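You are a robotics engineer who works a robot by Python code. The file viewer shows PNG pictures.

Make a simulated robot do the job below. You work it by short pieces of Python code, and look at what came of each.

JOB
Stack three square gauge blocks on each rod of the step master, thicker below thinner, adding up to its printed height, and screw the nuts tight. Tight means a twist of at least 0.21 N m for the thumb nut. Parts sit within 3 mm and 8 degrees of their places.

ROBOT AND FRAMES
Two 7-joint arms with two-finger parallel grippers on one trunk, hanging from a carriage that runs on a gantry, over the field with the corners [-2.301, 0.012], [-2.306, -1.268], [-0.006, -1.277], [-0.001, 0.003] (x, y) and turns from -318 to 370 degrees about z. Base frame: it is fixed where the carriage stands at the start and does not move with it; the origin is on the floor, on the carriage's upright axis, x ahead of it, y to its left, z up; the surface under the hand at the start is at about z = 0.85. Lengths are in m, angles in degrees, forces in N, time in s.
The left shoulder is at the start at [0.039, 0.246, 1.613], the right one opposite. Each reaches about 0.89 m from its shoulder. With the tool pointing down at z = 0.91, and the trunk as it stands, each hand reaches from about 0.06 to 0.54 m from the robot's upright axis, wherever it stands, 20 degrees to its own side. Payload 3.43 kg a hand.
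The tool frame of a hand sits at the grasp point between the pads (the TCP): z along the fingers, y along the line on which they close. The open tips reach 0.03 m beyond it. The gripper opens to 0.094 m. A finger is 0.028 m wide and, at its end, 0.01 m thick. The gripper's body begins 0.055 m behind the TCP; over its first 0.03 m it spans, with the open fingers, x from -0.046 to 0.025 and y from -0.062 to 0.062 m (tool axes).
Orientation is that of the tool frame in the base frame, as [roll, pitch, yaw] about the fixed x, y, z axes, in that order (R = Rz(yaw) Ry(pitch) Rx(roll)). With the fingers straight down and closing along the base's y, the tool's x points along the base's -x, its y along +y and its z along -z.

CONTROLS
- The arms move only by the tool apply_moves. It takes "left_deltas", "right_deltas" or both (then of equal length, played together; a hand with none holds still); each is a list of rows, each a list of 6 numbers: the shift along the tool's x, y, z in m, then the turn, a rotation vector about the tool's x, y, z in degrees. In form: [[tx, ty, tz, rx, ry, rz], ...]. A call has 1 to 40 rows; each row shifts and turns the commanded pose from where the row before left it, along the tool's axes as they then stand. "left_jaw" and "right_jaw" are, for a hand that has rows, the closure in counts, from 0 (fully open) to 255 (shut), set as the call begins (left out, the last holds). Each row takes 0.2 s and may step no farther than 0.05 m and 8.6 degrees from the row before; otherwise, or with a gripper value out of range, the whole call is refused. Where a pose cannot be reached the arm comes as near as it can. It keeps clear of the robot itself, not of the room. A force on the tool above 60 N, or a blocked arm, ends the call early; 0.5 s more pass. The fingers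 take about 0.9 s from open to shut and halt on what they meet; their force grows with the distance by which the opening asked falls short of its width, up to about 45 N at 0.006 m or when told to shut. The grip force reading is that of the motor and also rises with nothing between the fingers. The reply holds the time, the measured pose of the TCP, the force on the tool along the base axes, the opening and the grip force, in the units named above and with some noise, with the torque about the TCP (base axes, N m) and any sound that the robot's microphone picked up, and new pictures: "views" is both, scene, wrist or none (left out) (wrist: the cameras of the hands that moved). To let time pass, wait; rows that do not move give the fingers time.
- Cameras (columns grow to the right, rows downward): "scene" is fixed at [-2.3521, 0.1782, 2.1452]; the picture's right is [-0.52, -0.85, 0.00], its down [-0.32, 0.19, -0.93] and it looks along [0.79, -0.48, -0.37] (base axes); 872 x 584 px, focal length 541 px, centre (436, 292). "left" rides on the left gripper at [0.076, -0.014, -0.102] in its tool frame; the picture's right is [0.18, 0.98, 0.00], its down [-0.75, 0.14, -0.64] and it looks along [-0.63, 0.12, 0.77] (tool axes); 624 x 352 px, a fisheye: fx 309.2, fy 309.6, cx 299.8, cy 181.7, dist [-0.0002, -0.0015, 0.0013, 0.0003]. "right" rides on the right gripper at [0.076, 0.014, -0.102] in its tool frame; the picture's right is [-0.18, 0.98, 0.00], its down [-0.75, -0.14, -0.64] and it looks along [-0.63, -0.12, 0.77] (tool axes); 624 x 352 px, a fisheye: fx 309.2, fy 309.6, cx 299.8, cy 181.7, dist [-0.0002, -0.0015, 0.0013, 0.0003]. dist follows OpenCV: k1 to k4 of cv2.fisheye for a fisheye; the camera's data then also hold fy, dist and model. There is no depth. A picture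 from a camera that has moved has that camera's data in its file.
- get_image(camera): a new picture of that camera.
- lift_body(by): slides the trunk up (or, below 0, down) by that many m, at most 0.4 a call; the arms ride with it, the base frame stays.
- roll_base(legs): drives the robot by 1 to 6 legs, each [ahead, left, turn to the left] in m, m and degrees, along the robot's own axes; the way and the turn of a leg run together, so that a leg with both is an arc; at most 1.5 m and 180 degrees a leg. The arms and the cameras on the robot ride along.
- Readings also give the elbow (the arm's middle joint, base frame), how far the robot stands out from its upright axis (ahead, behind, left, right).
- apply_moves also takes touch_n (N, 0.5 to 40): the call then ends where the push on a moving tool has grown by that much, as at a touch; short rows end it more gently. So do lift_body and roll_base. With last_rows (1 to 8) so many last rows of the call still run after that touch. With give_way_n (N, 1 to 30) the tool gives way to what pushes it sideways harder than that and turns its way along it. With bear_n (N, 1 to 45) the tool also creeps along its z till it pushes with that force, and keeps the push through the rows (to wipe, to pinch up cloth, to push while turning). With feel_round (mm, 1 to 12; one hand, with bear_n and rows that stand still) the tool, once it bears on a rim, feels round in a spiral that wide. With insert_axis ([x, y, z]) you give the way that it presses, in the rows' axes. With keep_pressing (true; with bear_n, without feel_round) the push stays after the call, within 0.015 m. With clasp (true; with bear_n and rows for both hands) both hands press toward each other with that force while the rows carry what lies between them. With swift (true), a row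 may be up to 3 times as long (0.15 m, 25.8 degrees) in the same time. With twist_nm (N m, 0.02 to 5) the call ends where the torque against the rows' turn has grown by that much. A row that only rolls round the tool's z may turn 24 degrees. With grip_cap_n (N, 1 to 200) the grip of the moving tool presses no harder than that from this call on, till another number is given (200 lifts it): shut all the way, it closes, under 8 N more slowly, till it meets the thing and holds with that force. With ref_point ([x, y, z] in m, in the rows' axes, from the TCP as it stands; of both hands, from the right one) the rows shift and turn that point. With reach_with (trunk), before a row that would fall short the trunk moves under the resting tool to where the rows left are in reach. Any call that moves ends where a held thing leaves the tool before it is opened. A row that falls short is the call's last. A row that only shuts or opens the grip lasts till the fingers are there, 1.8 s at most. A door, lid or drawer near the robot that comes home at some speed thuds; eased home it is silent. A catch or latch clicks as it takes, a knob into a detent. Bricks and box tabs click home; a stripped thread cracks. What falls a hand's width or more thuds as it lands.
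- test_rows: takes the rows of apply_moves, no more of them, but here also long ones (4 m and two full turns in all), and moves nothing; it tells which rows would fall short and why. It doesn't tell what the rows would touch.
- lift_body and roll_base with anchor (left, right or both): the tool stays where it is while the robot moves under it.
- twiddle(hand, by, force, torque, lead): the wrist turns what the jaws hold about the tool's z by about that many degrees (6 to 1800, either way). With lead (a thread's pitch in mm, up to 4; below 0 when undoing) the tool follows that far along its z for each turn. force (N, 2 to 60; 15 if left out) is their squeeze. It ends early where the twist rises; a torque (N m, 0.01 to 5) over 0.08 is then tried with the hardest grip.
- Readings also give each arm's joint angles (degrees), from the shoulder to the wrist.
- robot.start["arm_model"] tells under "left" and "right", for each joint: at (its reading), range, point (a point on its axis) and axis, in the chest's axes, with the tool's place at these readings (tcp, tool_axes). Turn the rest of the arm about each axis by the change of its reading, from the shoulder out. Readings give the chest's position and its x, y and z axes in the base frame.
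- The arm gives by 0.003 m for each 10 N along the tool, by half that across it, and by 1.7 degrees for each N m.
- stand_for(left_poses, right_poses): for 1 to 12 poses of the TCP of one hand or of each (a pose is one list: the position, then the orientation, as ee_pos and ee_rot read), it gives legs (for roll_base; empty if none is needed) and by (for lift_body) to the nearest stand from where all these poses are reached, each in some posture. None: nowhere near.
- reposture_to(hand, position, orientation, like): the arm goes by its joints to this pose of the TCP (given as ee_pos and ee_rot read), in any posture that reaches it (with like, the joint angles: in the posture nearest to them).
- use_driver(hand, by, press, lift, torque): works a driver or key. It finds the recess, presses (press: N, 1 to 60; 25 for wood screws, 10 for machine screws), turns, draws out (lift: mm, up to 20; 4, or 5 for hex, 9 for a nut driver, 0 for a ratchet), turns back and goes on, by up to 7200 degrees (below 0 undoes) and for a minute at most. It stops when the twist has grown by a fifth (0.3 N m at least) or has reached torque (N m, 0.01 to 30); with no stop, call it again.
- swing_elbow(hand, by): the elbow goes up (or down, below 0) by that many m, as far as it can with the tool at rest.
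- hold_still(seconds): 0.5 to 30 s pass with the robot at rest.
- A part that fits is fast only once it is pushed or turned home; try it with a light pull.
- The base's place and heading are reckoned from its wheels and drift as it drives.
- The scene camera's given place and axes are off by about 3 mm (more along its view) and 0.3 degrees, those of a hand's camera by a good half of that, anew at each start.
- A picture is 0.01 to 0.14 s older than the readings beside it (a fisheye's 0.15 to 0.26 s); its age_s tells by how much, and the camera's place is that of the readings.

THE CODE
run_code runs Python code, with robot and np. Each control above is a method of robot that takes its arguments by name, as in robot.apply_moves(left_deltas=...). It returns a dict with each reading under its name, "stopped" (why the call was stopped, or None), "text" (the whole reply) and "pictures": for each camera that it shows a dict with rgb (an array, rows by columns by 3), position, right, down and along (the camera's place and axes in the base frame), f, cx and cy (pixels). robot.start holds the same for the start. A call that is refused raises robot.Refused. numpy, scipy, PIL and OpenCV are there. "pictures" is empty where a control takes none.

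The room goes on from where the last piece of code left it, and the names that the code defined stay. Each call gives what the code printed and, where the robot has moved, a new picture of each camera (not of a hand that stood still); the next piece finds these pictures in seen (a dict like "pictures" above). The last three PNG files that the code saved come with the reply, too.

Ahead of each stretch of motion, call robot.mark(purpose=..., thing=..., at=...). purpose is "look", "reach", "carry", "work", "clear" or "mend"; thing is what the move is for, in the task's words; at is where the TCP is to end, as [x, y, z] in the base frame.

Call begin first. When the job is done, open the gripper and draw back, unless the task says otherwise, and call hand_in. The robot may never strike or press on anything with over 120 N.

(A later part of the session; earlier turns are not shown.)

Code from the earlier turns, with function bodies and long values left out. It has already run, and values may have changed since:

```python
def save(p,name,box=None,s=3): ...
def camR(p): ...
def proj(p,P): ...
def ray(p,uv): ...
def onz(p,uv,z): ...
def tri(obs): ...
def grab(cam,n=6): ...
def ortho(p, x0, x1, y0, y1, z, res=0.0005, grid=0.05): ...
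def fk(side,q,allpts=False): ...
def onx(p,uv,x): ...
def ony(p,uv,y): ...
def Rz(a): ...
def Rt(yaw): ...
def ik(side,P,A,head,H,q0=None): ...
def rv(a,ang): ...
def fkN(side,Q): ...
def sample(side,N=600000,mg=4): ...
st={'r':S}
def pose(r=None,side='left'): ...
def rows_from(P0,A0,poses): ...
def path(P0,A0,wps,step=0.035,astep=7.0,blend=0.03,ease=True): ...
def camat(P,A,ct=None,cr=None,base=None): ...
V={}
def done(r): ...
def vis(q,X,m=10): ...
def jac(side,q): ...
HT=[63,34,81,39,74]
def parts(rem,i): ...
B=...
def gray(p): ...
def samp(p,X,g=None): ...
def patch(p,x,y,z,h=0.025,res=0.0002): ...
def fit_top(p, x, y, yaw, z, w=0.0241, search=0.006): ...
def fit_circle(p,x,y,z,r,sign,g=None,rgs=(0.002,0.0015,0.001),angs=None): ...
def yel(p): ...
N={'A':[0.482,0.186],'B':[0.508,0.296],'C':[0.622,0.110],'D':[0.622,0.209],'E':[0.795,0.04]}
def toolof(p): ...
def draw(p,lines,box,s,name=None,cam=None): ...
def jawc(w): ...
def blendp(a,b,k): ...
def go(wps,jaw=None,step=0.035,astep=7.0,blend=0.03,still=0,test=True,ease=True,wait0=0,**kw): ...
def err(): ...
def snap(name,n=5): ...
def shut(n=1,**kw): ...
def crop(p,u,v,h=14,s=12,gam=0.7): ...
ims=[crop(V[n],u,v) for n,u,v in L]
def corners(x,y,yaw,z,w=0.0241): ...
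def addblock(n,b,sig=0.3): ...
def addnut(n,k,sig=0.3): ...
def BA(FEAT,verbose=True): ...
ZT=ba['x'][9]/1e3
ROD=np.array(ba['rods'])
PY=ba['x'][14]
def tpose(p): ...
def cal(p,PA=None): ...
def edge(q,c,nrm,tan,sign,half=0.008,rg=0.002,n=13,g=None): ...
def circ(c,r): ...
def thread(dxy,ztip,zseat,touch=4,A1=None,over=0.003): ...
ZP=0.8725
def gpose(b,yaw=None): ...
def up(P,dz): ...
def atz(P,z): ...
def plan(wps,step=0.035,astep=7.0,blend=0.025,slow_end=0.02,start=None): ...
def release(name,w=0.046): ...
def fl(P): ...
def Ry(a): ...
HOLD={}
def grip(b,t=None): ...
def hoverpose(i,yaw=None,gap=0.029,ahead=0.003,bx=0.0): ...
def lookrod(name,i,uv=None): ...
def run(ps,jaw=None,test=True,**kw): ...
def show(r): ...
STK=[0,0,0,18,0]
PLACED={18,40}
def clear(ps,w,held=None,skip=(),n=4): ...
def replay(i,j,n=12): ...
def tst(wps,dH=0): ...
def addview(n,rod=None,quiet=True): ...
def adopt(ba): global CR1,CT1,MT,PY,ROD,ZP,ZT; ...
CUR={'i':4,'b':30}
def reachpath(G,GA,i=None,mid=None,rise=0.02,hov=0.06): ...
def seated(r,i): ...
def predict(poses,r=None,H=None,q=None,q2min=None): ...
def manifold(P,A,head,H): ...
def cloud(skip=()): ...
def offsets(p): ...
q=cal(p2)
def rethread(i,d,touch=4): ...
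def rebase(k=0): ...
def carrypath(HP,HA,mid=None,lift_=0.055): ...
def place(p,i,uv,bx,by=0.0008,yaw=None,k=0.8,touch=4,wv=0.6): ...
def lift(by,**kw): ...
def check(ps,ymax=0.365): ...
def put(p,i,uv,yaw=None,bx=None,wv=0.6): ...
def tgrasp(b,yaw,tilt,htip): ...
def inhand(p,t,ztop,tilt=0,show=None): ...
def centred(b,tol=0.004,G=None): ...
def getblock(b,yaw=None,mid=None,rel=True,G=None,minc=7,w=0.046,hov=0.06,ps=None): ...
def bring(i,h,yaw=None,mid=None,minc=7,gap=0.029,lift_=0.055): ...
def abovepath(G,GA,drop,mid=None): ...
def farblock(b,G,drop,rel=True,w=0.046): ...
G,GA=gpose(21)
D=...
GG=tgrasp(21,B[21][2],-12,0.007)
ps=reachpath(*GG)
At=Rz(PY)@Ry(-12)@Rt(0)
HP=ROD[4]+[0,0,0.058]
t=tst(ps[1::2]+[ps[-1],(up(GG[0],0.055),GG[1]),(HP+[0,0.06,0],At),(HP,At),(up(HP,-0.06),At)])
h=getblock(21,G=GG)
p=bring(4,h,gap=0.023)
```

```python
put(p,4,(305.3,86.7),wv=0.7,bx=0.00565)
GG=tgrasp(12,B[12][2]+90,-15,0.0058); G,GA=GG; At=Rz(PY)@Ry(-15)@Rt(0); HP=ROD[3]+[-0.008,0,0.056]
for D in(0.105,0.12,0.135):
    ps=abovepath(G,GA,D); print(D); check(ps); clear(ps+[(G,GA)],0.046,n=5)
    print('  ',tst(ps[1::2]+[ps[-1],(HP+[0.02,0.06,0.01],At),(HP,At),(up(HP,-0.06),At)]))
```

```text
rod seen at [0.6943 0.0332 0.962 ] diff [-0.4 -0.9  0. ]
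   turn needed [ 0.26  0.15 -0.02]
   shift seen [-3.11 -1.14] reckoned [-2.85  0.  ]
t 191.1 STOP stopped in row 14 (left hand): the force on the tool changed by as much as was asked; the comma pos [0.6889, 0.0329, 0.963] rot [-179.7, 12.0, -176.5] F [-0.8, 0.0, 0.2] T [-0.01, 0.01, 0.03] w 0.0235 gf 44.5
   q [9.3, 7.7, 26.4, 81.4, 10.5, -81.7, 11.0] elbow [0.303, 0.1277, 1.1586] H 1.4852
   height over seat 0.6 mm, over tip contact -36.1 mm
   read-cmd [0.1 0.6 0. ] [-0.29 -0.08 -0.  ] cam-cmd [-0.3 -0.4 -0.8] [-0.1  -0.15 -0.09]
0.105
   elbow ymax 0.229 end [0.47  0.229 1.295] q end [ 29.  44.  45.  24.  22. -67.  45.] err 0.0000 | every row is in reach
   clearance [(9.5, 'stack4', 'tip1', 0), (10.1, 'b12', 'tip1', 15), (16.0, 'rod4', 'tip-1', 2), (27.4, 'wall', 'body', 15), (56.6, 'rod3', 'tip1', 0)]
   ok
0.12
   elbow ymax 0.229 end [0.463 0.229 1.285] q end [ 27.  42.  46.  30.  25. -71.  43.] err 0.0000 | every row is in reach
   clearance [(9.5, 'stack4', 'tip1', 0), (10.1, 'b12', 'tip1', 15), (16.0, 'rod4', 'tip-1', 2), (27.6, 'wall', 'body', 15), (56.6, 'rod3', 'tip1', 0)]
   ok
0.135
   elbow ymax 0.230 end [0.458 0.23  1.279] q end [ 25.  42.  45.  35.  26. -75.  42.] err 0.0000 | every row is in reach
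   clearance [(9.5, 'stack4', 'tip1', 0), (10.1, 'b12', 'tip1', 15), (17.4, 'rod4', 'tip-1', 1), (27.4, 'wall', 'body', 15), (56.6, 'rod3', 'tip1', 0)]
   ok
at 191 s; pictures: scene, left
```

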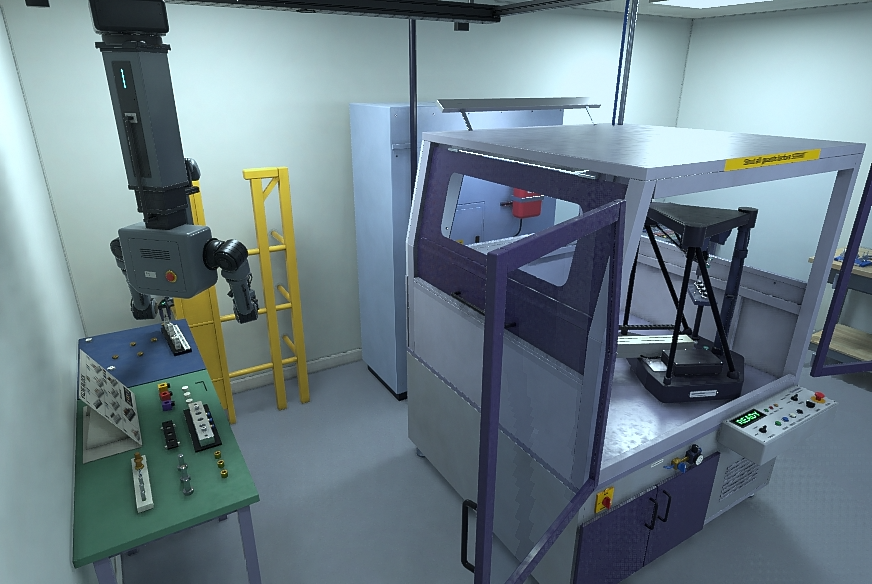

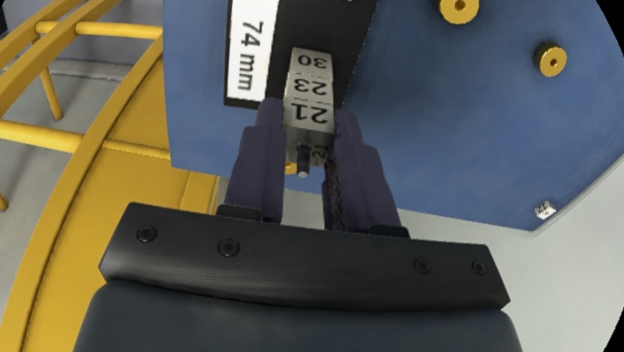

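```python
D=0.115
h=farblock(12,GG,D)
b=12; i=3; HP,HA=hoverpose(i,None,gap=0.022,bx=h['fb'])
robot.mark(purpose='carry',thing='12 mm gauge block to the 39 mm rod',at=fl(atz(HP,ZP+STK[i]/1e3-HOLD['zbot'])))
lift(D); err(); P0,A0=st['cmd']
ps=plan([(HP+[0.012,0.075,0.004],blendp((HP,HA),(P0,A0),0.12)[1]),(HP,HA)],step=0.04); ps+=[ps[-1]]*3
assert check(ps) and clear(ps,0.024,HOLD,skip=(b,))>7
clear(ps+[(HP+[-0.003,0,-0.06],HA)],0.046,skip=(b,),n=6)
run(ps); err(); p=lookrod('r12',i)
```

```text
elbow ymax 0.229 end [0.465 0.229 1.288] q end [ 27.  43.  46.  28.  24. -70.  43.] err 0.0000 | every row is in reach
   clearance [(9.5, 'stack4', 'tip1', 0), (10.1, 'b12', 'tip1', 15), (16.0, 'rod4', 'tip-1', 2), (27.4, 'wall', 'body', 15)]
t 192.1   pos [0.689, 0.033, 0.963] rot [-179.7, 12.0, -176.5] F [0.3, -0.2, -1.2] T [0.01, 0.01, 0.01] w 0.0464 gf 0.0
   q [9.3, 7.7, 26.4, 81.4, 10.5, -81.6, 11.0] elbow [0.303, 0.1277, 1.1586] H 1.4852
    {'left_mean force': [-0.03, 0.15, -0.28]}
t 195.6   pos [0.7928, 0.3983, 1.0008] rot [-179.8, 15.0, -99.8] F [-0.3, -0.4, -0.2] T [-0.04, 0.02, 0.01] w 0.0464 gf 0.0
   q [27.0, 42.6, 45.7, 29.1, 25.0, -70.1, 42.7] elbow [0.4658, 0.2298, 1.2865] H 1.4852
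   read-cmd [-0.6  0.3  1.1] [-0.03 -0.19  0.19] cam-cmd [ 0.1 -0.5 -0.1] [ 0.08 -0.03  0.16]
   block off [ 2. -0.] yaw -10.8 w 24.3
t 197.5   pos [0.793, 0.399, 0.8854] rot [-179.9, 15.0, -99.8] F [0.4, -1.0, 0.0] T [-0.04, 0.06, -0.01] w 0.0464 gf 0.0
   q [26.7, 42.5, 45.6, 29.5, 24.4, -70.4, 43.4] elbow [0.4677, 0.2297, 1.1698] H 1.3679
   read-cmd [-0.4  1.   0.7] [-0.02 -0.1   0.22] cam-cmd [-0.6 -0.9  0. ] [ 0.05 -0.01  0.12]
t 198.5   pos [0.7927, 0.3989, 0.8854] rot [-179.9, 15.0, -99.8] F [-0.7, 1.0, -0.2] T [-0.03, 0.01, 0.01] w 0.0228 gf 44.5
   q [26.7, 42.5, 45.6, 29.5, 24.4, -70.4, 43.4] elbow [0.4677, 0.2297, 1.1698] H 1.3679
    {'left_mean force': [0.05, -0.19, -0.06]}
   hold {'b': 12.0, 't': 12.0, 'tilt': -15.0243, 'ztop': -0.023, 'zbot': -0.035, 'yaw': 80.1174}
   hole 7.09 0.52 r 3.29 | x by front-bottom 8.59, front-top 8.84, back-top 7.39
t 200.5   pos [0.7932, 0.3975, 0.9988] rot [-179.9, 15.0, -99.8] F [-0.3, -0.1, 0.6] T [0.0, 0.01, -0.03] w 0.0228 gf 45.0
   q [26.7, 42.5, 45.6, 29.3, 24.1, -70.3, 43.7] elbow [0.4636, 0.2277, 1.2829] H 1.4848
   read-cmd [-0.2 -0.5 -0.9] [-0.02 -0.1   0.22] cam-cmd [-0.9 -0.3  0.4] [0.15 0.14 0.11]
   elbow ymax 0.222 end [0.241 0.165 1.147] q end [ -3.   5.  20.  99.  16. -85.  14.] err 0.0000 | every row is in reach
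   clearance [(20.6, 'rod3', 'held', 12), (30.9, 'wall', 'body', 0), (32.1, 'stack4', 'held', 11), (41.8, 'rod4', 'tip-1', 11)]
   clearance [(10.5, 'stack3', 'tip1', 17), (12.6, 'rod2', 'body', 17), (16.4, 'stack2', 'body', 17), (19.2, 'plate', 'tip1', 17), (19.6, 'rod3', 'tip1', 17), (30.8, 'stack4', 'tip-1', 11)]
t 204.0   pos [0.6216, 0.0291, 0.984] rot [-179.9, 15.0, -176.4] F [-0.9, 0.4, -0.3] T [-0.02, 0.03, 0.0] w 0.0228 gf 45.0
   q [-2.7, 5.4, 19.3, 98.7, 17.6, -84.7, 12.9] elbow [0.2426, 0.1649, 1.1469] H 1.4849
    {'left_mean force': [-0.36, -0.25, -0.33]}
   read-cmd [ 0.1  0.2 -0. ] [-0.1   0.02  0.12] cam-cmd [-1.4 -0.2  0.4] [ 0.07 -0.11  0.21]
   hole 6.75 0.83 r 3.54 | x by front-bottom 6.64, front-top 6.74, back-top 5.84
   expect tip at [306.3  91.7]
at 204 s; pictures: scene, left, a.png
```

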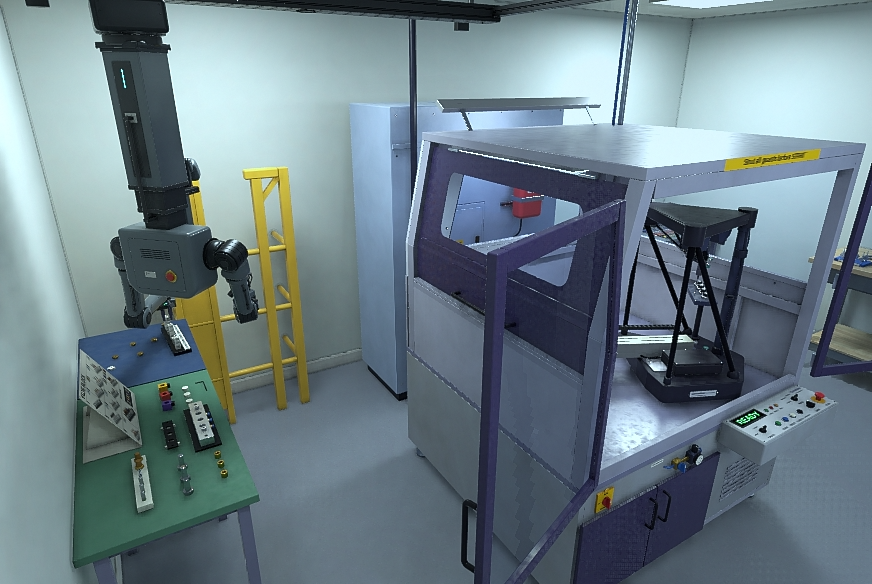

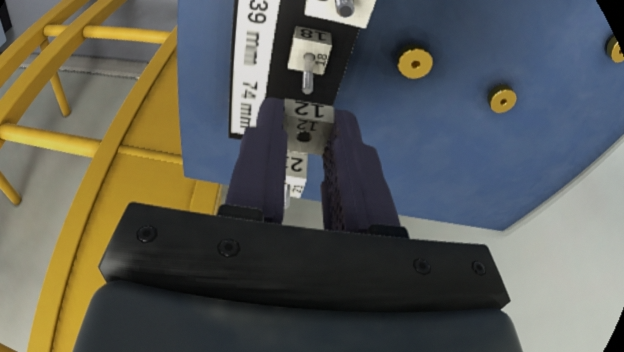

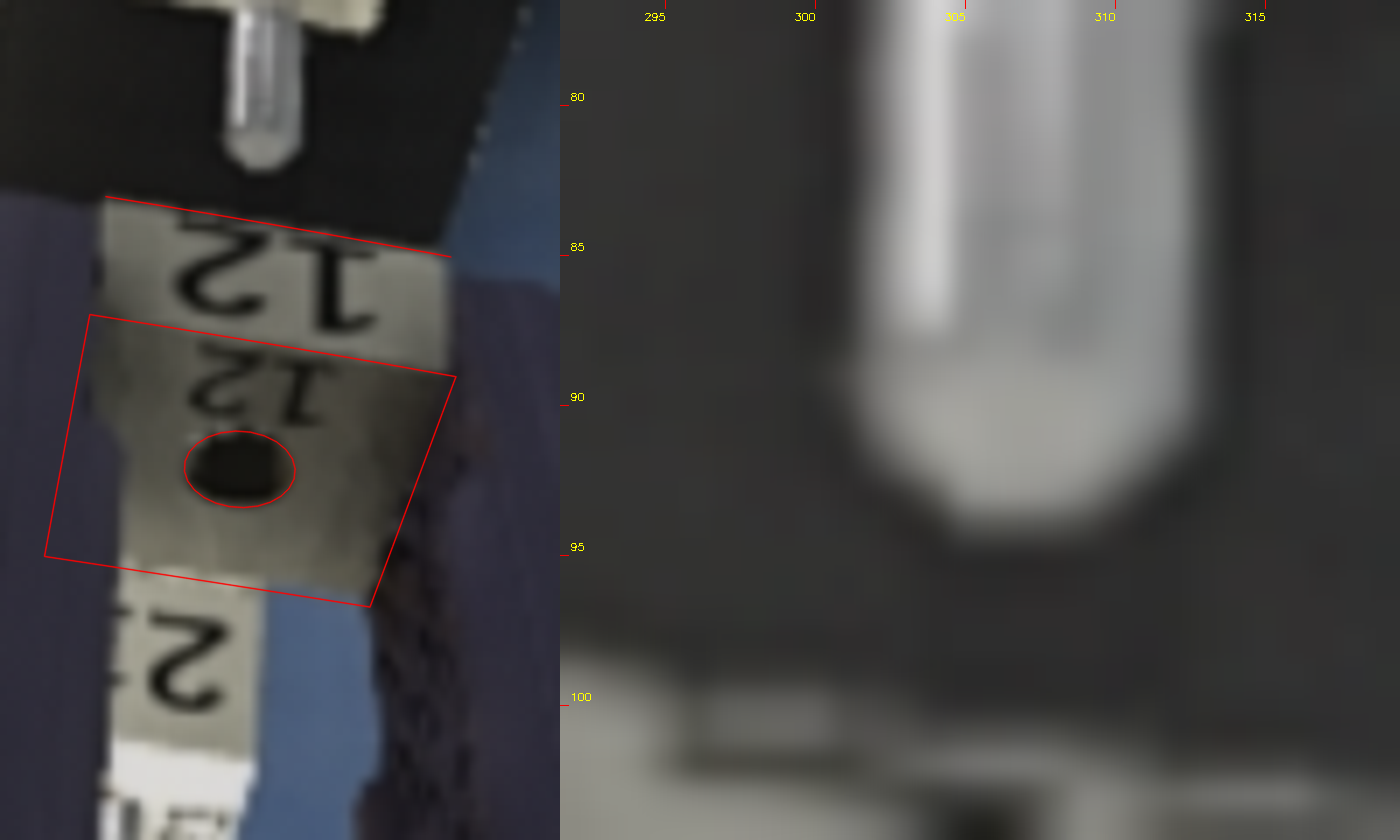

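```python
put(p,3,(307.0,90.8),wv=0.7,bx=0.0066)
P0,A0=st['cmd']; G,GA=gpose(9); HP=ROD[3]+[0,0,0.062]
for dH in(0,0.06,0.08):
    print(dH,tst([(atz(P0,1.0),A0),(atz(P0,1.0)+[-0.02,0.06,0],A0),(up(G,0.05),GA),(G,GA),(up(G,0.05),GA),(HP+[-0.02,0.06,0],Rt(PY)),(HP,Rt(PY)),(up(HP,-0.05),Rt(PY))],dH))
```

```text
rod seen at [0.6263 0.0302 0.927 ] diff [-0.7  0.2  0. ]
   turn needed [ 0.01  0.04 -0.17]
   shift seen [-1.13  0.15] reckoned [-1.04 -0.06]
t 208.2 STOP stopped in row 14 (left hand): the force on the tool changed by as much as was asked; the comma pos [0.6213, 0.0289, 0.9243] rot [-179.9, 15.0, -176.7] F [0.2, -0.8, -0.1] T [-0.03, 0.02, 0.0] w 0.0228 gf 45.4
   q [-1.5, 2.4, 21.8, 89.4, 15.3, -74.9, 11.8] elbow [0.2342, 0.1483, 1.1477] H 1.4848
   height over seat -1.1 mm, over tip contact -37.7 mm
   read-cmd [ 0.9 -0.1  0. ] [-0.1   0.02 -0.05] cam-cmd [-0.8  0.1 -0.2] [ 0.02 -0.13 -0.07]
0 ok
0.06 ok
0.08 ok
at 208 s; pictures: scene, left
```

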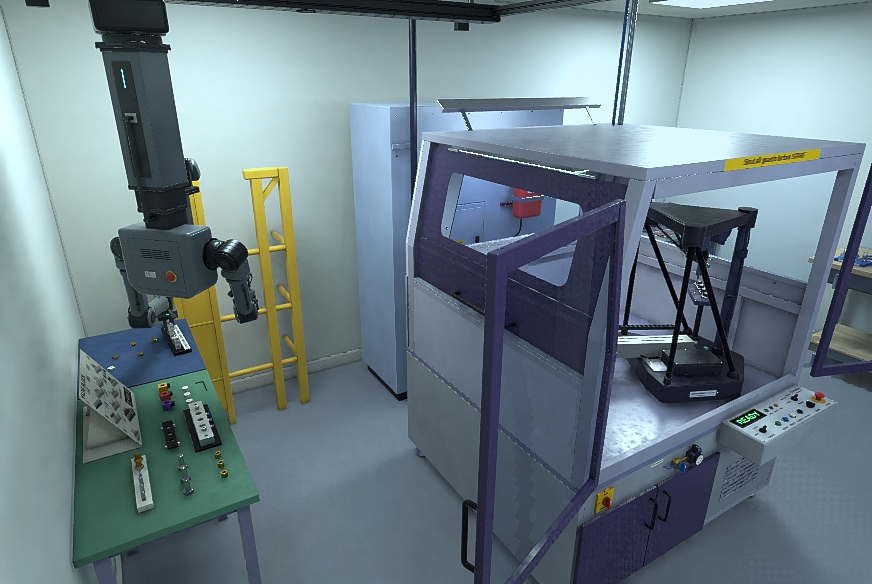

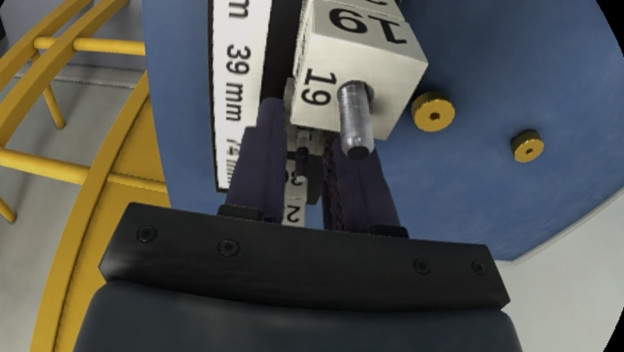

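```python
assert clear([(up(st['cmd'][0],0.075),st['cmd'][1])],0.046)>7
release('12 mm gauge block'); robot.mark(purpose='clear',thing='12 mm gauge block',at=fl(up(st['cmd'][0],0.075))); lift(0.075); err()
h=getblock(9,rel=False); p=bring(3,h)
```

```text
clearance [(17.4, 'stack3', 'tip1', 0), (19.7, 'rod3', 'tip1', 0), (29.4, 'rod2', 'body', 0), (33.9, 'stack2', 'fing1', 0)]
t 208.9   pos [0.6213, 0.0289, 0.9243] rot [-179.9, 15.0, -176.7] F [0.1, -0.8, 0.4] T [0.01, 0.0, -0.04] w 0.0458 gf 0.1
   q [-1.5, 2.4, 21.8, 89.4, 15.3, -74.9, 11.8] elbow [0.2342, 0.1483, 1.1477] H 1.4849
    {'left_mean force': [0.08, 0.08, -0.17]}
t 210.4   pos [0.6216, 0.0295, 0.9994] rot [-179.9, 15.1, -176.7] F [-0.1, -0.6, 0.4] T [0.02, 0.05, 0.02] w 0.0458 gf 0.1
   q [-1.5, 2.3, 21.8, 89.4, 15.4, -74.9, 11.7] elbow [0.2346, 0.1498, 1.2229] H 1.5591
   read-cmd [1.2 0.5 0.1] [-0.09 -0.08 -0.05] cam-cmd [ 0.2  0.1 -0.2] [ 0.09 -0.06 -0.01]
   elbow ymax 0.289 end [0.115 0.289 1.263] q end [-32.   3.  50.  82. -46. -53.  72.] err 0.0000 | every row is in reach
   clearance [(10.1, 'b9', 'tip1', 11), (22.0, 'stack2', 'tip-1', 1), (29.8, 'rod2', 'tip-1', 1), (43.7, 'rod3', 'tip-1', 0)]
t 214.4   pos [0.3995, 0.3177, 0.8827] rot [-179.9, 0.3, -148.0] F [0.0, 0.4, -1.0] T [-0.02, 0.01, -0.01] w 0.0458 gf 0.1
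   q [-26.3, -3.7, 59.6, 82.9, -42.5, -58.4, 57.9] elbow [0.1096, 0.2459, 1.2471] H 1.5594
   read-cmd [0.7 1.  1. ] [ 0.07 -0.31 -0.02] cam-cmd [-0.7 -0.1  0.7] [ 0.17 -0.21 -0.11]
   block off [0.1 0. ] yaw 32.2 w 24.2
t 215.3   pos [0.3992, 0.3177, 0.8826] rot [-179.9, 0.2, -148.0] F [0.1, 0.6, 0.3] T [0.02, 0.0, -0.01] w 0.0231 gf 44.1
   q [-26.3, -3.7, 59.6, 82.9, -42.5, -58.4, 57.9] elbow [0.1096, 0.2459, 1.2471] H 1.5594
    {'left_mean force': [-0.06, 0.15, -0.09]}
   hold {'b': 9.0, 't': 9.0, 'tilt': -0.2287, 'ztop': -0.0232, 'zbot': -0.0322, 'yaw': 31.9606}
   hole -0.67 0.54 r 3.37 | x by front-bottom -0.10, front-top -0.55, back-top -0.50
   elbow ymax 0.281 end [0.34  0.166 1.249] q end [ 10.  17.  27.  68. -62. -79.  80.] err 0.0000 | every row is in reach
   clearance [(25.9, 'stack2', 'tip-1', 9), (29.0, 'rod3', 'held', 12), (37.8, 'rod2', 'fing-1', 9), (38.7, 'stack4', 'held', 12)]
t 218.6   pos [0.6298, 0.029, 0.9893] rot [-180.0, 0.3, -176.7] F [0.0, 0.5, -0.2] T [0.01, 0.0, 0.0] w 0.0231 gf 45.1
   q [8.8, 11.8, 31.8, 72.2, -49.3, -83.3, 64.4] elbow [0.3173, 0.1513, 1.2401] H 1.5589
    {'left_mean force': [0.01, -0.15, 0.04]}
   read-cmd [-0.4 -0.4  1. ] [ 0.   -0.07 -0.16] cam-cmd [-0.5 -0.1  1.1] [ 0.21 -0.26 -0.01]
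   hole -0.27 0.85 r 3.83 | x by front-bottom -0.20, front-top 0.25, back-top -0.40
   expect tip at [304.4  96.9]
at 219 s; pictures: scene, right, left, a.png
```

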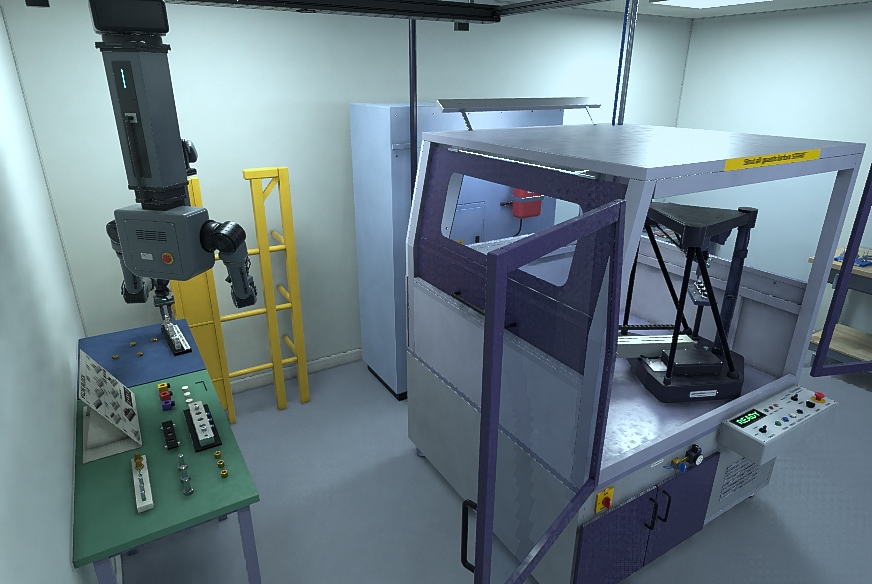

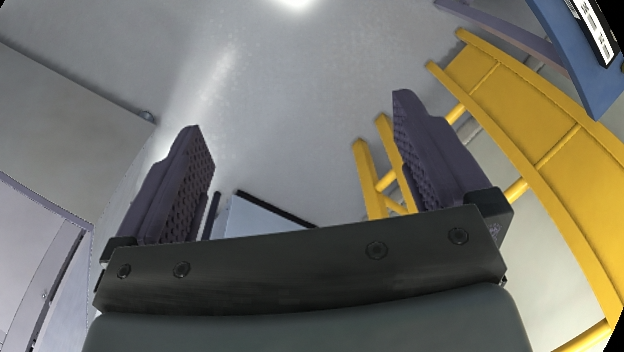

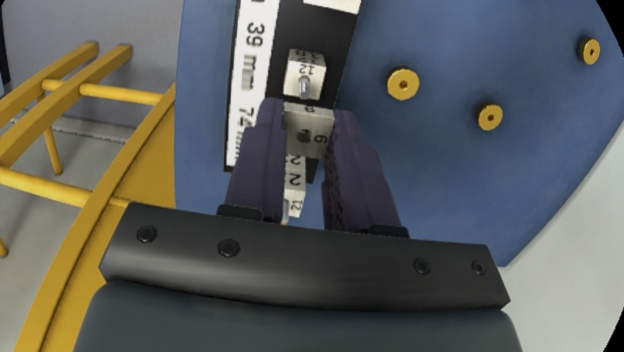

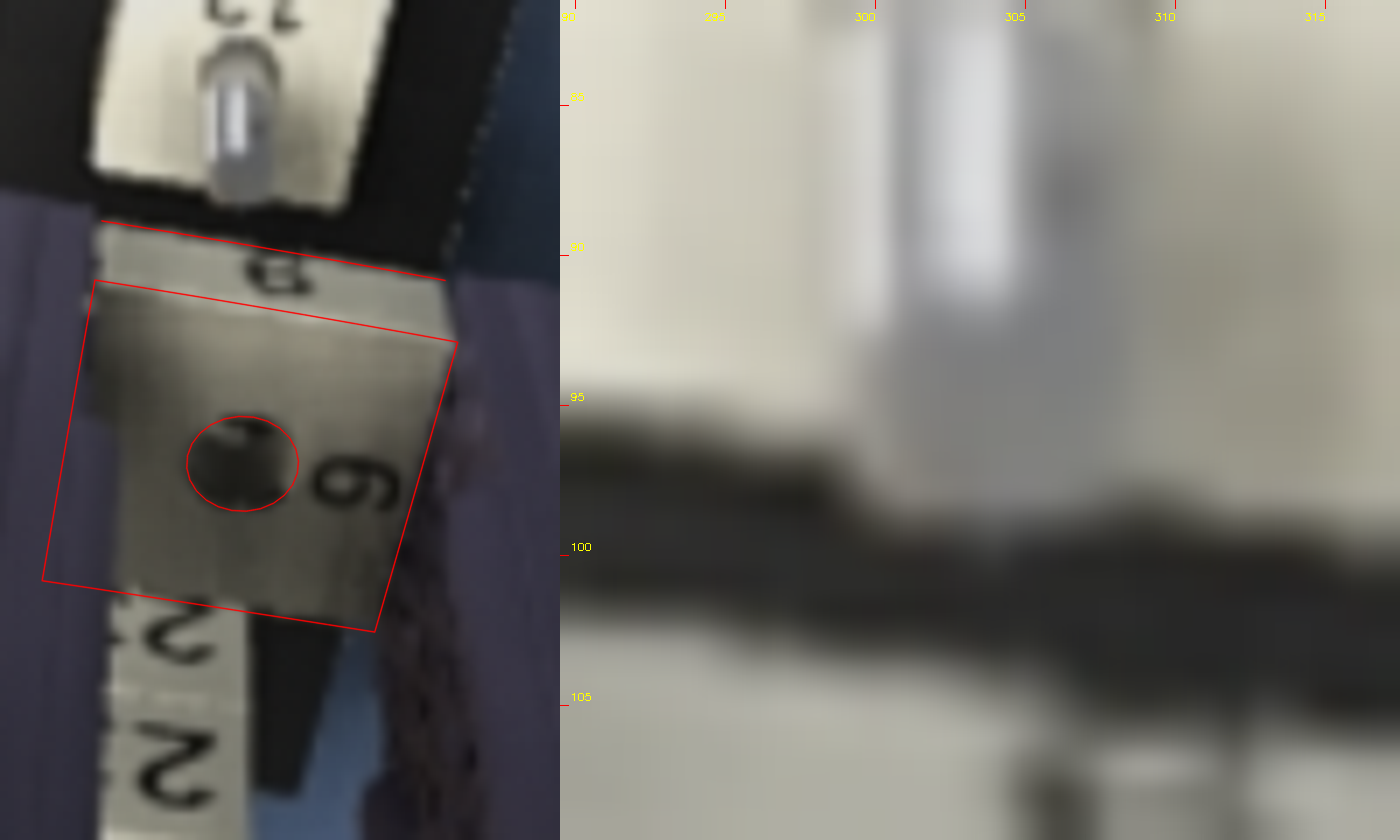

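```python
put(p,3,(304.0,95.2),wv=0.7,bx=-0.0003)
ims=[]
for n,k in [('p25','A'),('p12','C'),('p12','D'),('p9','C'),('p9','D'),('p16','A'),('g18','E'),('p21','D')]:
    q=cal(V[n]); x,y=N[k]; u=proj(q,[x,y,ZT+0.01]); ims.append(crop(V[n],u[0],u[1],32,6,0.6))
save(np.vstack([np.hstack(ims[:4]),np.hstack(ims[4:])]),'a.png',s=1)
q=cal(V['p12']); draw(V['p12'],[circ([*N['C'],ZT+0.014],0.0137),circ([*N['C'],ZT],0.0137),circ([*N['D'],ZT+0.014],0.0137),circ([*N['D'],ZT],0.0137)],(400,80,560,180),8,'b.png',q);
```

```text
rod seen at [0.626  0.0295 0.927 ] diff [-1.  -0.5  0. ]
   turn needed [-0.11  0.17  0.08]
   shift seen [-3.48 -0.52] reckoned [-2.89 -0.23]
t 221.1 STOP stopped in row 7 (left hand): the force on the tool changed by as much as was asked; the comman pos [0.6268, 0.0296, 0.9591] rot [-180.0, 0.3, -176.7] F [0.3, -0.3, 0.0] T [0.01, -0.02, 0.01] w 0.0231 gf 45.0
   q [7.7, 14.4, 26.3, 67.5, -44.2, -76.8, 63.9] elbow [0.3197, 0.1646, 1.2394] H 1.5589
   height over seat 24.5 mm, over tip contact -0.2 mm
Traceback (most recent call last):
  File "code69", line 2, in <module>
    put(p,3,(304.0,95.2),wv=0.7,bx=-0.0003)
    ~~~^^^^^^^^^^^^^^^^^^^^^^^^^^^^^^^^^^^^
  File "code56", line 4, in put
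    r=place(p,i,uv,bx,0.0008,yaw,wv=wv); seated(r,i); err()
                                         ~~~~~~^^^^^
  File "code41", line 5, in seated
    assert (r['stopped'] or r['left_wrist_force'][2]>0.8) and abs(e)<0.003, 'not seated'
           ^^^^^^^^^^^^^^^^^^^^^^^^^^^^^^^^^^^^^^^^^^^^^^^^^^^^^^^^^^^^^^^
AssertionError: not seated
at 221 s; pictures: scene, left
```

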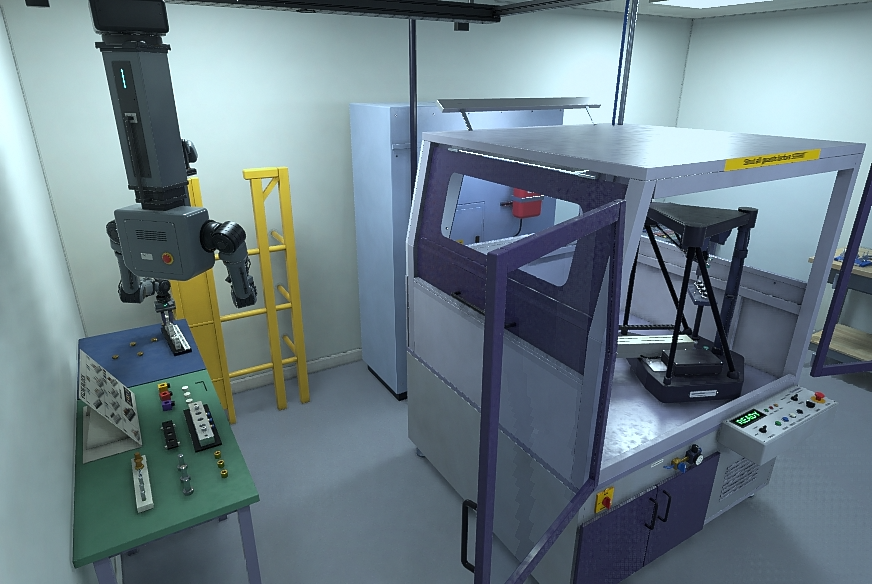

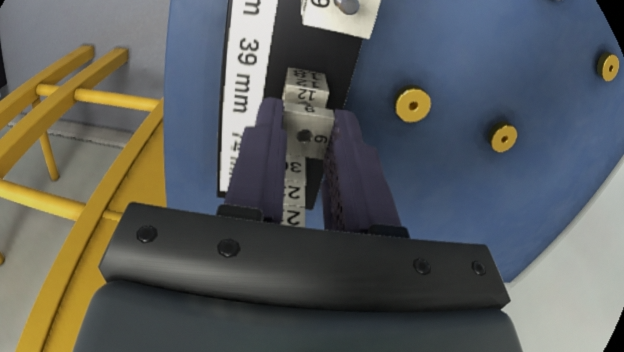

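```python
err(); p2=snap('t9',6); offsets(V['r9']); offsets(p2); h2=inhand(p2,9,HOLD['ztop'],HOLD['tilt'])
q=cal(p2); c=corners(*ROD[3][:2],PY,ZP+0.03); c3=corners(*ROD[2][:2],PY,ZP+0.081)
draw(p2,[np.r_[c,c[:1]],np.r_[c3,c3[:1]],circ(ROD[2],0.0021),circ(ROD[3],0.0021)],(270,0,390,170),7,'a.png',q)
g=p2['rgb'][...,0].astype(float)
for nm,V_ in(('r9',V['r9']),('t9',p2)):
    q=cal(V_); g=V_['rgb'][...,0].astype(float); ex=Rz(PY)[:,0]; ey=Rz(PY)[:,1]; c=atz(ROD[3],ZP+0.03)
    print(nm,'front-bottom',edge(q,atz(ROD[3],ZP)-ex*0.01205,ex,ey,1,g=g,rg=0.003),'left',edge(q,c-ey*0.01205-ex*0.008,ey,ex,1,half=0.003,g=g,rg=0.003),'right',edge(q,c+ey*0.01205-ex*0.008,ey,ex,-1,half=0.003,g=g,rg=0.003))
```

```text
read-cmd [-0.1  0.6  0. ] [ 0.   -0.07 -0.22] cam-cmd [-1.  -0.2 -0.2] [ 0.12 -0.18 -0.15]
[0.6297 0.0292 0.9893] [('B', -1.0, -0.6, 13.8), ('C', -0.7, -0.6, 13.7), ('D', -0.8, -0.6, 13.7), ('stack3', -0.8, -0.5, 3.3, 24.4), ('stack4', -1.3, -0.7, 3.7, 23.7)]
[0.6263 0.0292 0.959 ] [('B', -0.1, 0.3, 13.9), ('D', -0.1, -0.2, 13.8), ('stack3', -1.8, 1.6, 3.1, 21.1)]
   hole -0.36 0.90 r 3.72 | x by front-bottom -0.05, front-top 0.35, back-top -0.40
r9 front-bottom (np.float64(-0.00019999999999999272), np.float64(0.0005220011562253413), np.float64(-0.0003499999999999931)) left (np.float64(-0.0005499999999999936), np.float64(7.749785261388438e-05), np.float64(-0.0005499999999999936)) right (np.float64(-0.00019999999999999272), np.float64(8.284868934053104e-05), np.float64(-0.0001499999999999926))
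t9 front-bottom (np.float64(0.0003500000000000087), np.float64(0.00014876215081395205), np.float64(0.0003000000000000086)) left (np.float64(-0.0006499999999999939), np.float64(0.0002069788314934422), np.float64(-0.0006499999999999939)) right (np.float64(0.00025000000000000846), np.float64(8.854511102477977e-05), np.float64(0.00025000000000000846))
at 221 s; pictures: a.png
```

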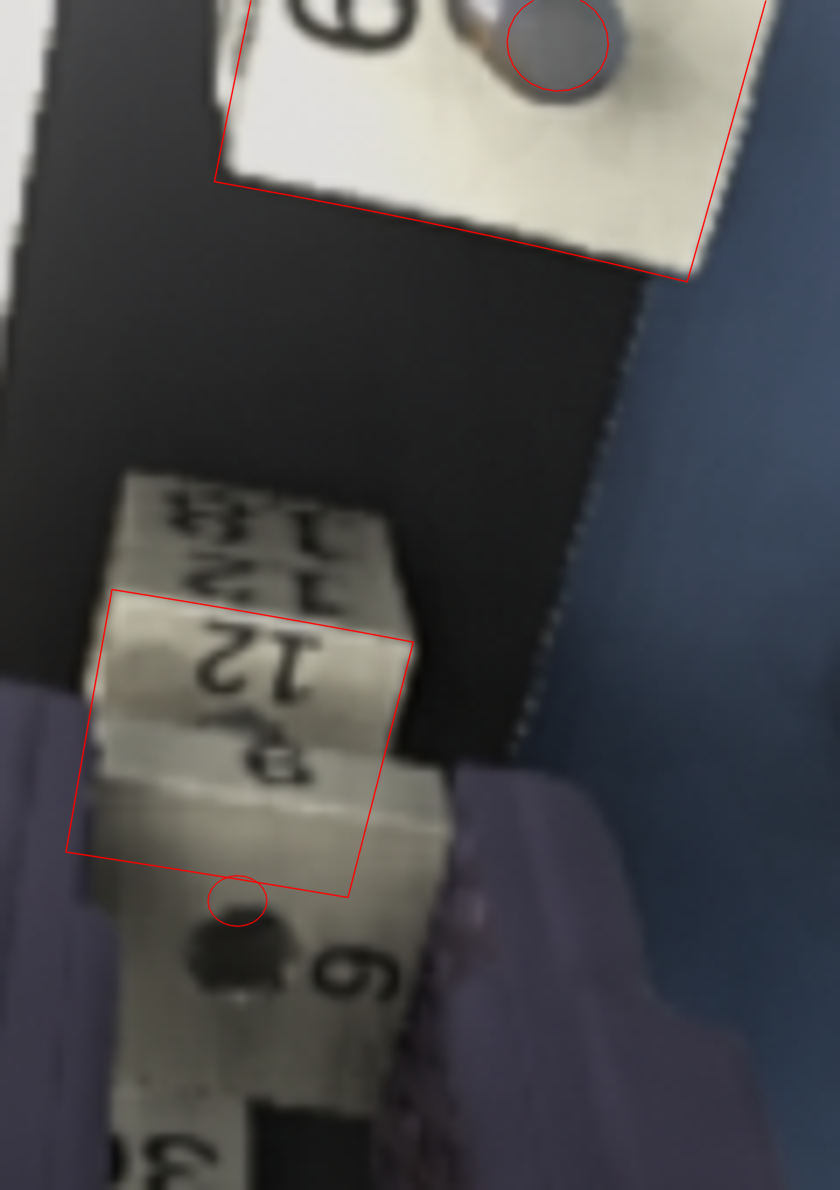

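```python
r=rethread(3,np.array([0.0009,0.0])); seated(r,3); err()
ims=[]
for n,k in [('p25','A'),('p12','C'),('p12','D'),('p9','C'),('p9','D'),('p16','A'),('g18','E'),('p21','D')]:
    q=cal(V[n]); x,y=N[k]; u=proj(q,[x,y,ZT+0.01]); ims.append(crop(V[n],u[0],u[1],32,6,0.6))
save(np.vstack([np.hstack(ims[:4]),np.hstack(ims[4:])]),'a.png',s=1)
q=cal(V['p12']); draw(V['p12'],[circ([*N['C'],ZT+0.014],0.0137),circ([*N['C'],ZT],0.0137),circ([*N['D'],ZT+0.014],0.0137),circ([*N['D'],ZT],0.0137)],(400,80,560,180),8,'b.png',q);
```

```text
t 224.1 STOP stopped in row 11 (left hand): the force on the tool changed by as much as was asked; the comma pos [0.6275, 0.0287, 0.9342] rot [-180.0, 0.3, -176.7] F [0.0, 0.8, 0.0] T [0.0, 0.03, -0.02] w 0.0231 gf 44.2
   q [8.2, 16.4, 22.1, 62.0, -39.8, -71.6, 62.3] elbow [0.3327, 0.1675, 1.2461] H 1.5589
   height over seat -0.4 mm
   read-cmd [-0.3 -0.3  0. ] [ 0.   -0.07 -0.22] cam-cmd [-0.2 -0.4  0.2] [ 0.06 -0.26 -0.16]
at 224 s; pictures: scene, left, a.png, b.png
```

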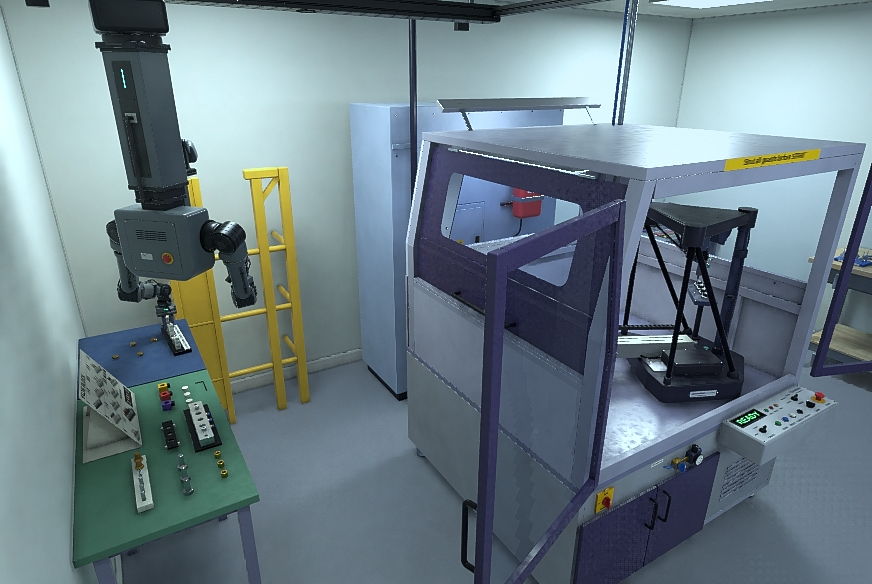

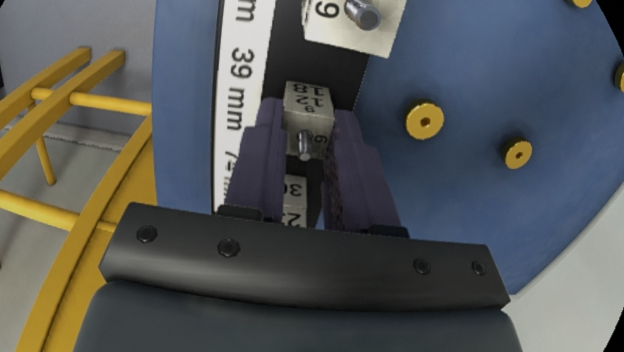

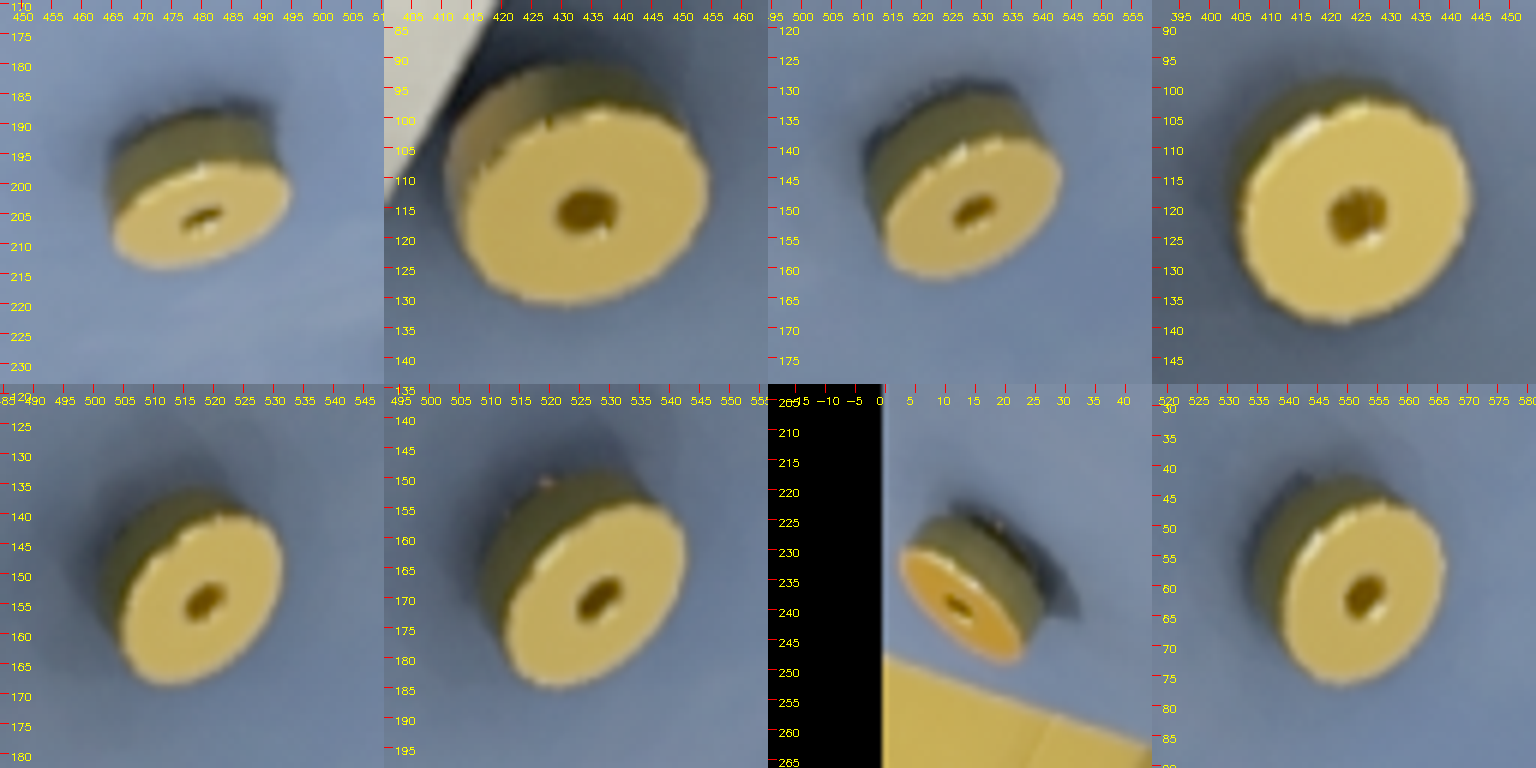

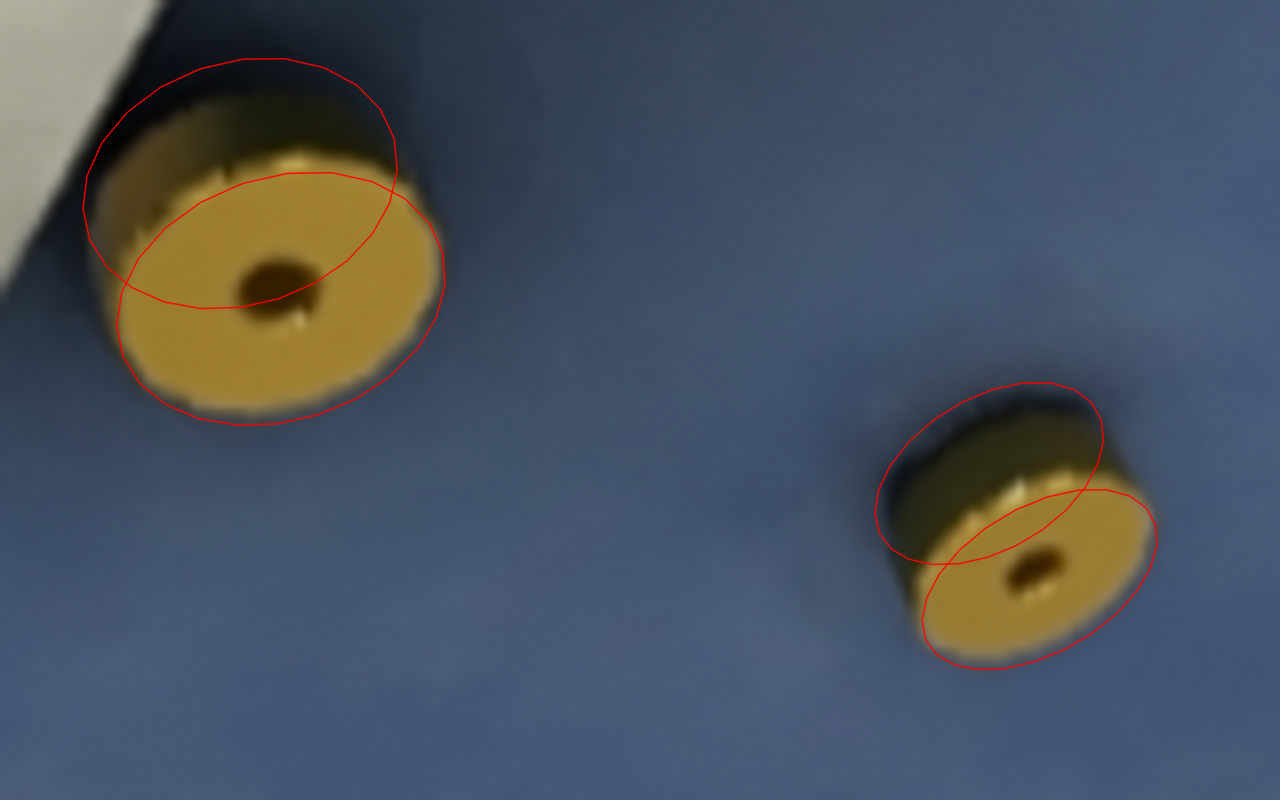

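```python
NT=0.0035; AX=np.array([-0.0005,0.0008])
def nutpose(k,yaw=None):
    yaw=PY if yaw is None else yaw
    return np.array([*N[k],ZT+NT+0.03])-Rz(yaw)@np.r_[AX,0],Rt(yaw)
def inhand_nut(p):
    q=cal(p,(np.zeros(3),Ry(HOLD['tilt'])@Rt(0))); g=p['rgb'][...,0].astype(float)-p['rgb'][...,2]; z=HOLD['ztop']
    o=fit_circle(q,0,0.0008,z,0.0137,-1,g,rgs=(0.003,0.0015,0.001),angs=np.r_[-50:51:5,130:231:5]); h=fit_circle(q,o[0],o[1],z,0.003,1,p['rgb'][...,0].astype(float),rgs=(0.0015,0.001,0.001))
    print('   nut rim',np.round(np.array(o)*1e3,2),'bore',np.round(np.array(h)*1e3,2)); return dict(hx=h[0],hy=h[1],ox=o[0],oy=o[1],fb=(o[0]+h[0])/2,q=q)
def looknut(name,i):
    p=snap(name); q=cal(p); h=inhand_nut(p); HOLD['h']=h; u=proj(q,ROD[i]); print('   expect tip at',np.round(u,1)); zt=HOLD['ztop']
    a=draw(p,[circ([h['ox'],h['oy'],zt],0.0137),circ([h['hx'],h['hy'],zt],0.003)],(270,70,350,190),7,cam=h['q'])
    save(np.hstack([a,crop(p,u[0],u[1],14,30,0.7)]),'a.png',s=1); return p
def getnut(k,rel=None,yaw=None,ps=None):
    G,GA=nutpose(k,yaw); ps=ps or reachpath(G,GA); assert check(ps) and clear(ps,0.05)>7
    if rel: release(rel,0.05)
    robot.mark(purpose='reach',thing='thumb nut',at=fl(G))
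    run(ps,jaw=None if rel else jawc(0.05)); err(); p=grip('n'+k,14); return inhand_nut(p)
def bringnut(i,h,lift_=0.05):
    k=HOLD['b'][1]; HP,HA=hoverpose(i,bx=h['fb']); ps=carrypath(HP,HA,None,lift_)
    assert check(ps) and clear(ps,0.028,HOLD,skip=(k,))>7
    robot.mark(purpose='carry',thing='thumb nut to the %d mm rod'%HT[i],at=fl(atz(ROD[i],ROD[i][2]-HOLD['zbot'])))
    run(ps); err(); return looknut('r'+HOLD['b'],i)
h=getnut('C',rel='9 mm gauge block'); p=bringnut(3,h)
```

```text
elbow ymax 0.203 end [0.334 0.2   1.251] q end [  5.  21.  24.  52. -37. -61.  54.] err 0.0000 | every row is in reach
   clearance [(10.2, 'nutC', 'tip1', 6), (10.3, 'stack4', 'body', 6), (10.5, 'plate', 'fing-1', 7), (11.9, 'stack3', 'tip1', 0)]
t 224.8   pos [0.6274, 0.0287, 0.9341] rot [-180.0, 0.3, -176.7] F [0.2, -0.2, -0.1] T [-0.01, 0.01, 0.0] w 0.0503 gf 0.1
   q [8.2, 16.4, 22.1, 61.9, -39.8, -71.6, 62.3] elbow [0.3327, 0.1675, 1.2461] H 1.5589
    {'left_mean force': [0.16, 0.18, 0.17]}
t 226.8   pos [0.623, 0.111, 0.8831] rot [180.0, 0.2, -176.7] F [0.4, -0.8, 0.3] T [-0.01, 0.02, -0.02] w 0.0503 gf 0.0
   q [4.6, 20.7, 24.4, 52.4, -35.7, -60.6, 53.5] elbow [0.3331, 0.1971, 1.2497] H 1.5589
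   read-cmd [-0.2 -0.6 -0.3] [ 0.01 -0.2  -0.16] cam-cmd [-0.5 -1.8 -0.7] [ 0.09 -0.31 -0.11]
t 228.0   pos [0.6229, 0.1112, 0.8831] rot [180.0, 0.2, -176.7] F [-0.1, -0.9, 0.3] T [-0.03, 0.01, 0.02] w 0.0268 gf 44.7
   q [4.6, 20.7, 24.4, 52.5, -35.7, -60.7, 53.5] elbow [0.3333, 0.2013, 1.2545] H 1.5589
    {'left_mean force': [-0.01, -0.31, 0.25]}
   hold {'b': 'nC', 't': 14.0, 'tilt': -0.2607, 'ztop': -0.0192, 'zbot': -0.0332, 'yaw': 3.3269}
   nut rim [-0.36  0.81 13.79] bore [0.06 0.84 3.83]
   elbow ymax 0.202 end [0.316 0.149 1.239] q end [  9.  12.  32.  72. -49. -84.  64.] err 0.0000 | every row is in reach
   clearance [(10.3, 'stack4', 'body', 0), (22.6, 'rod3', 'body', 0), (22.8, 'plate', 'fing-1', 0), (24.1, 'rod4', 'body', 1)]
t 230.1   pos [0.6311, 0.0286, 0.9877] rot [180.0, 0.2, -176.7] F [0.1, -0.9, -0.5] T [0.0, 0.02, -0.01] w 0.0268 gf 44.6
   q [8.8, 11.5, 32.0, 72.2, -47.9, -83.5, 62.8] elbow [0.3129, 0.1522, 1.2365] H 1.5589
    {'left_mean force': [0.19, -0.19, -0.93]}
   read-cmd [ 0.9 -0.8 -1.5] [-0.    0.06 -0.16] cam-cmd [-0.3 -0.  -1.3] [ 0.13 -0.03 -0.12]
   nut rim [-0.48  0.83 13.76] bore [0.02 0.88 3.71]
   expect tip at [305.1  97.2]
at 230 s; pictures: scene, left, a.png
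```

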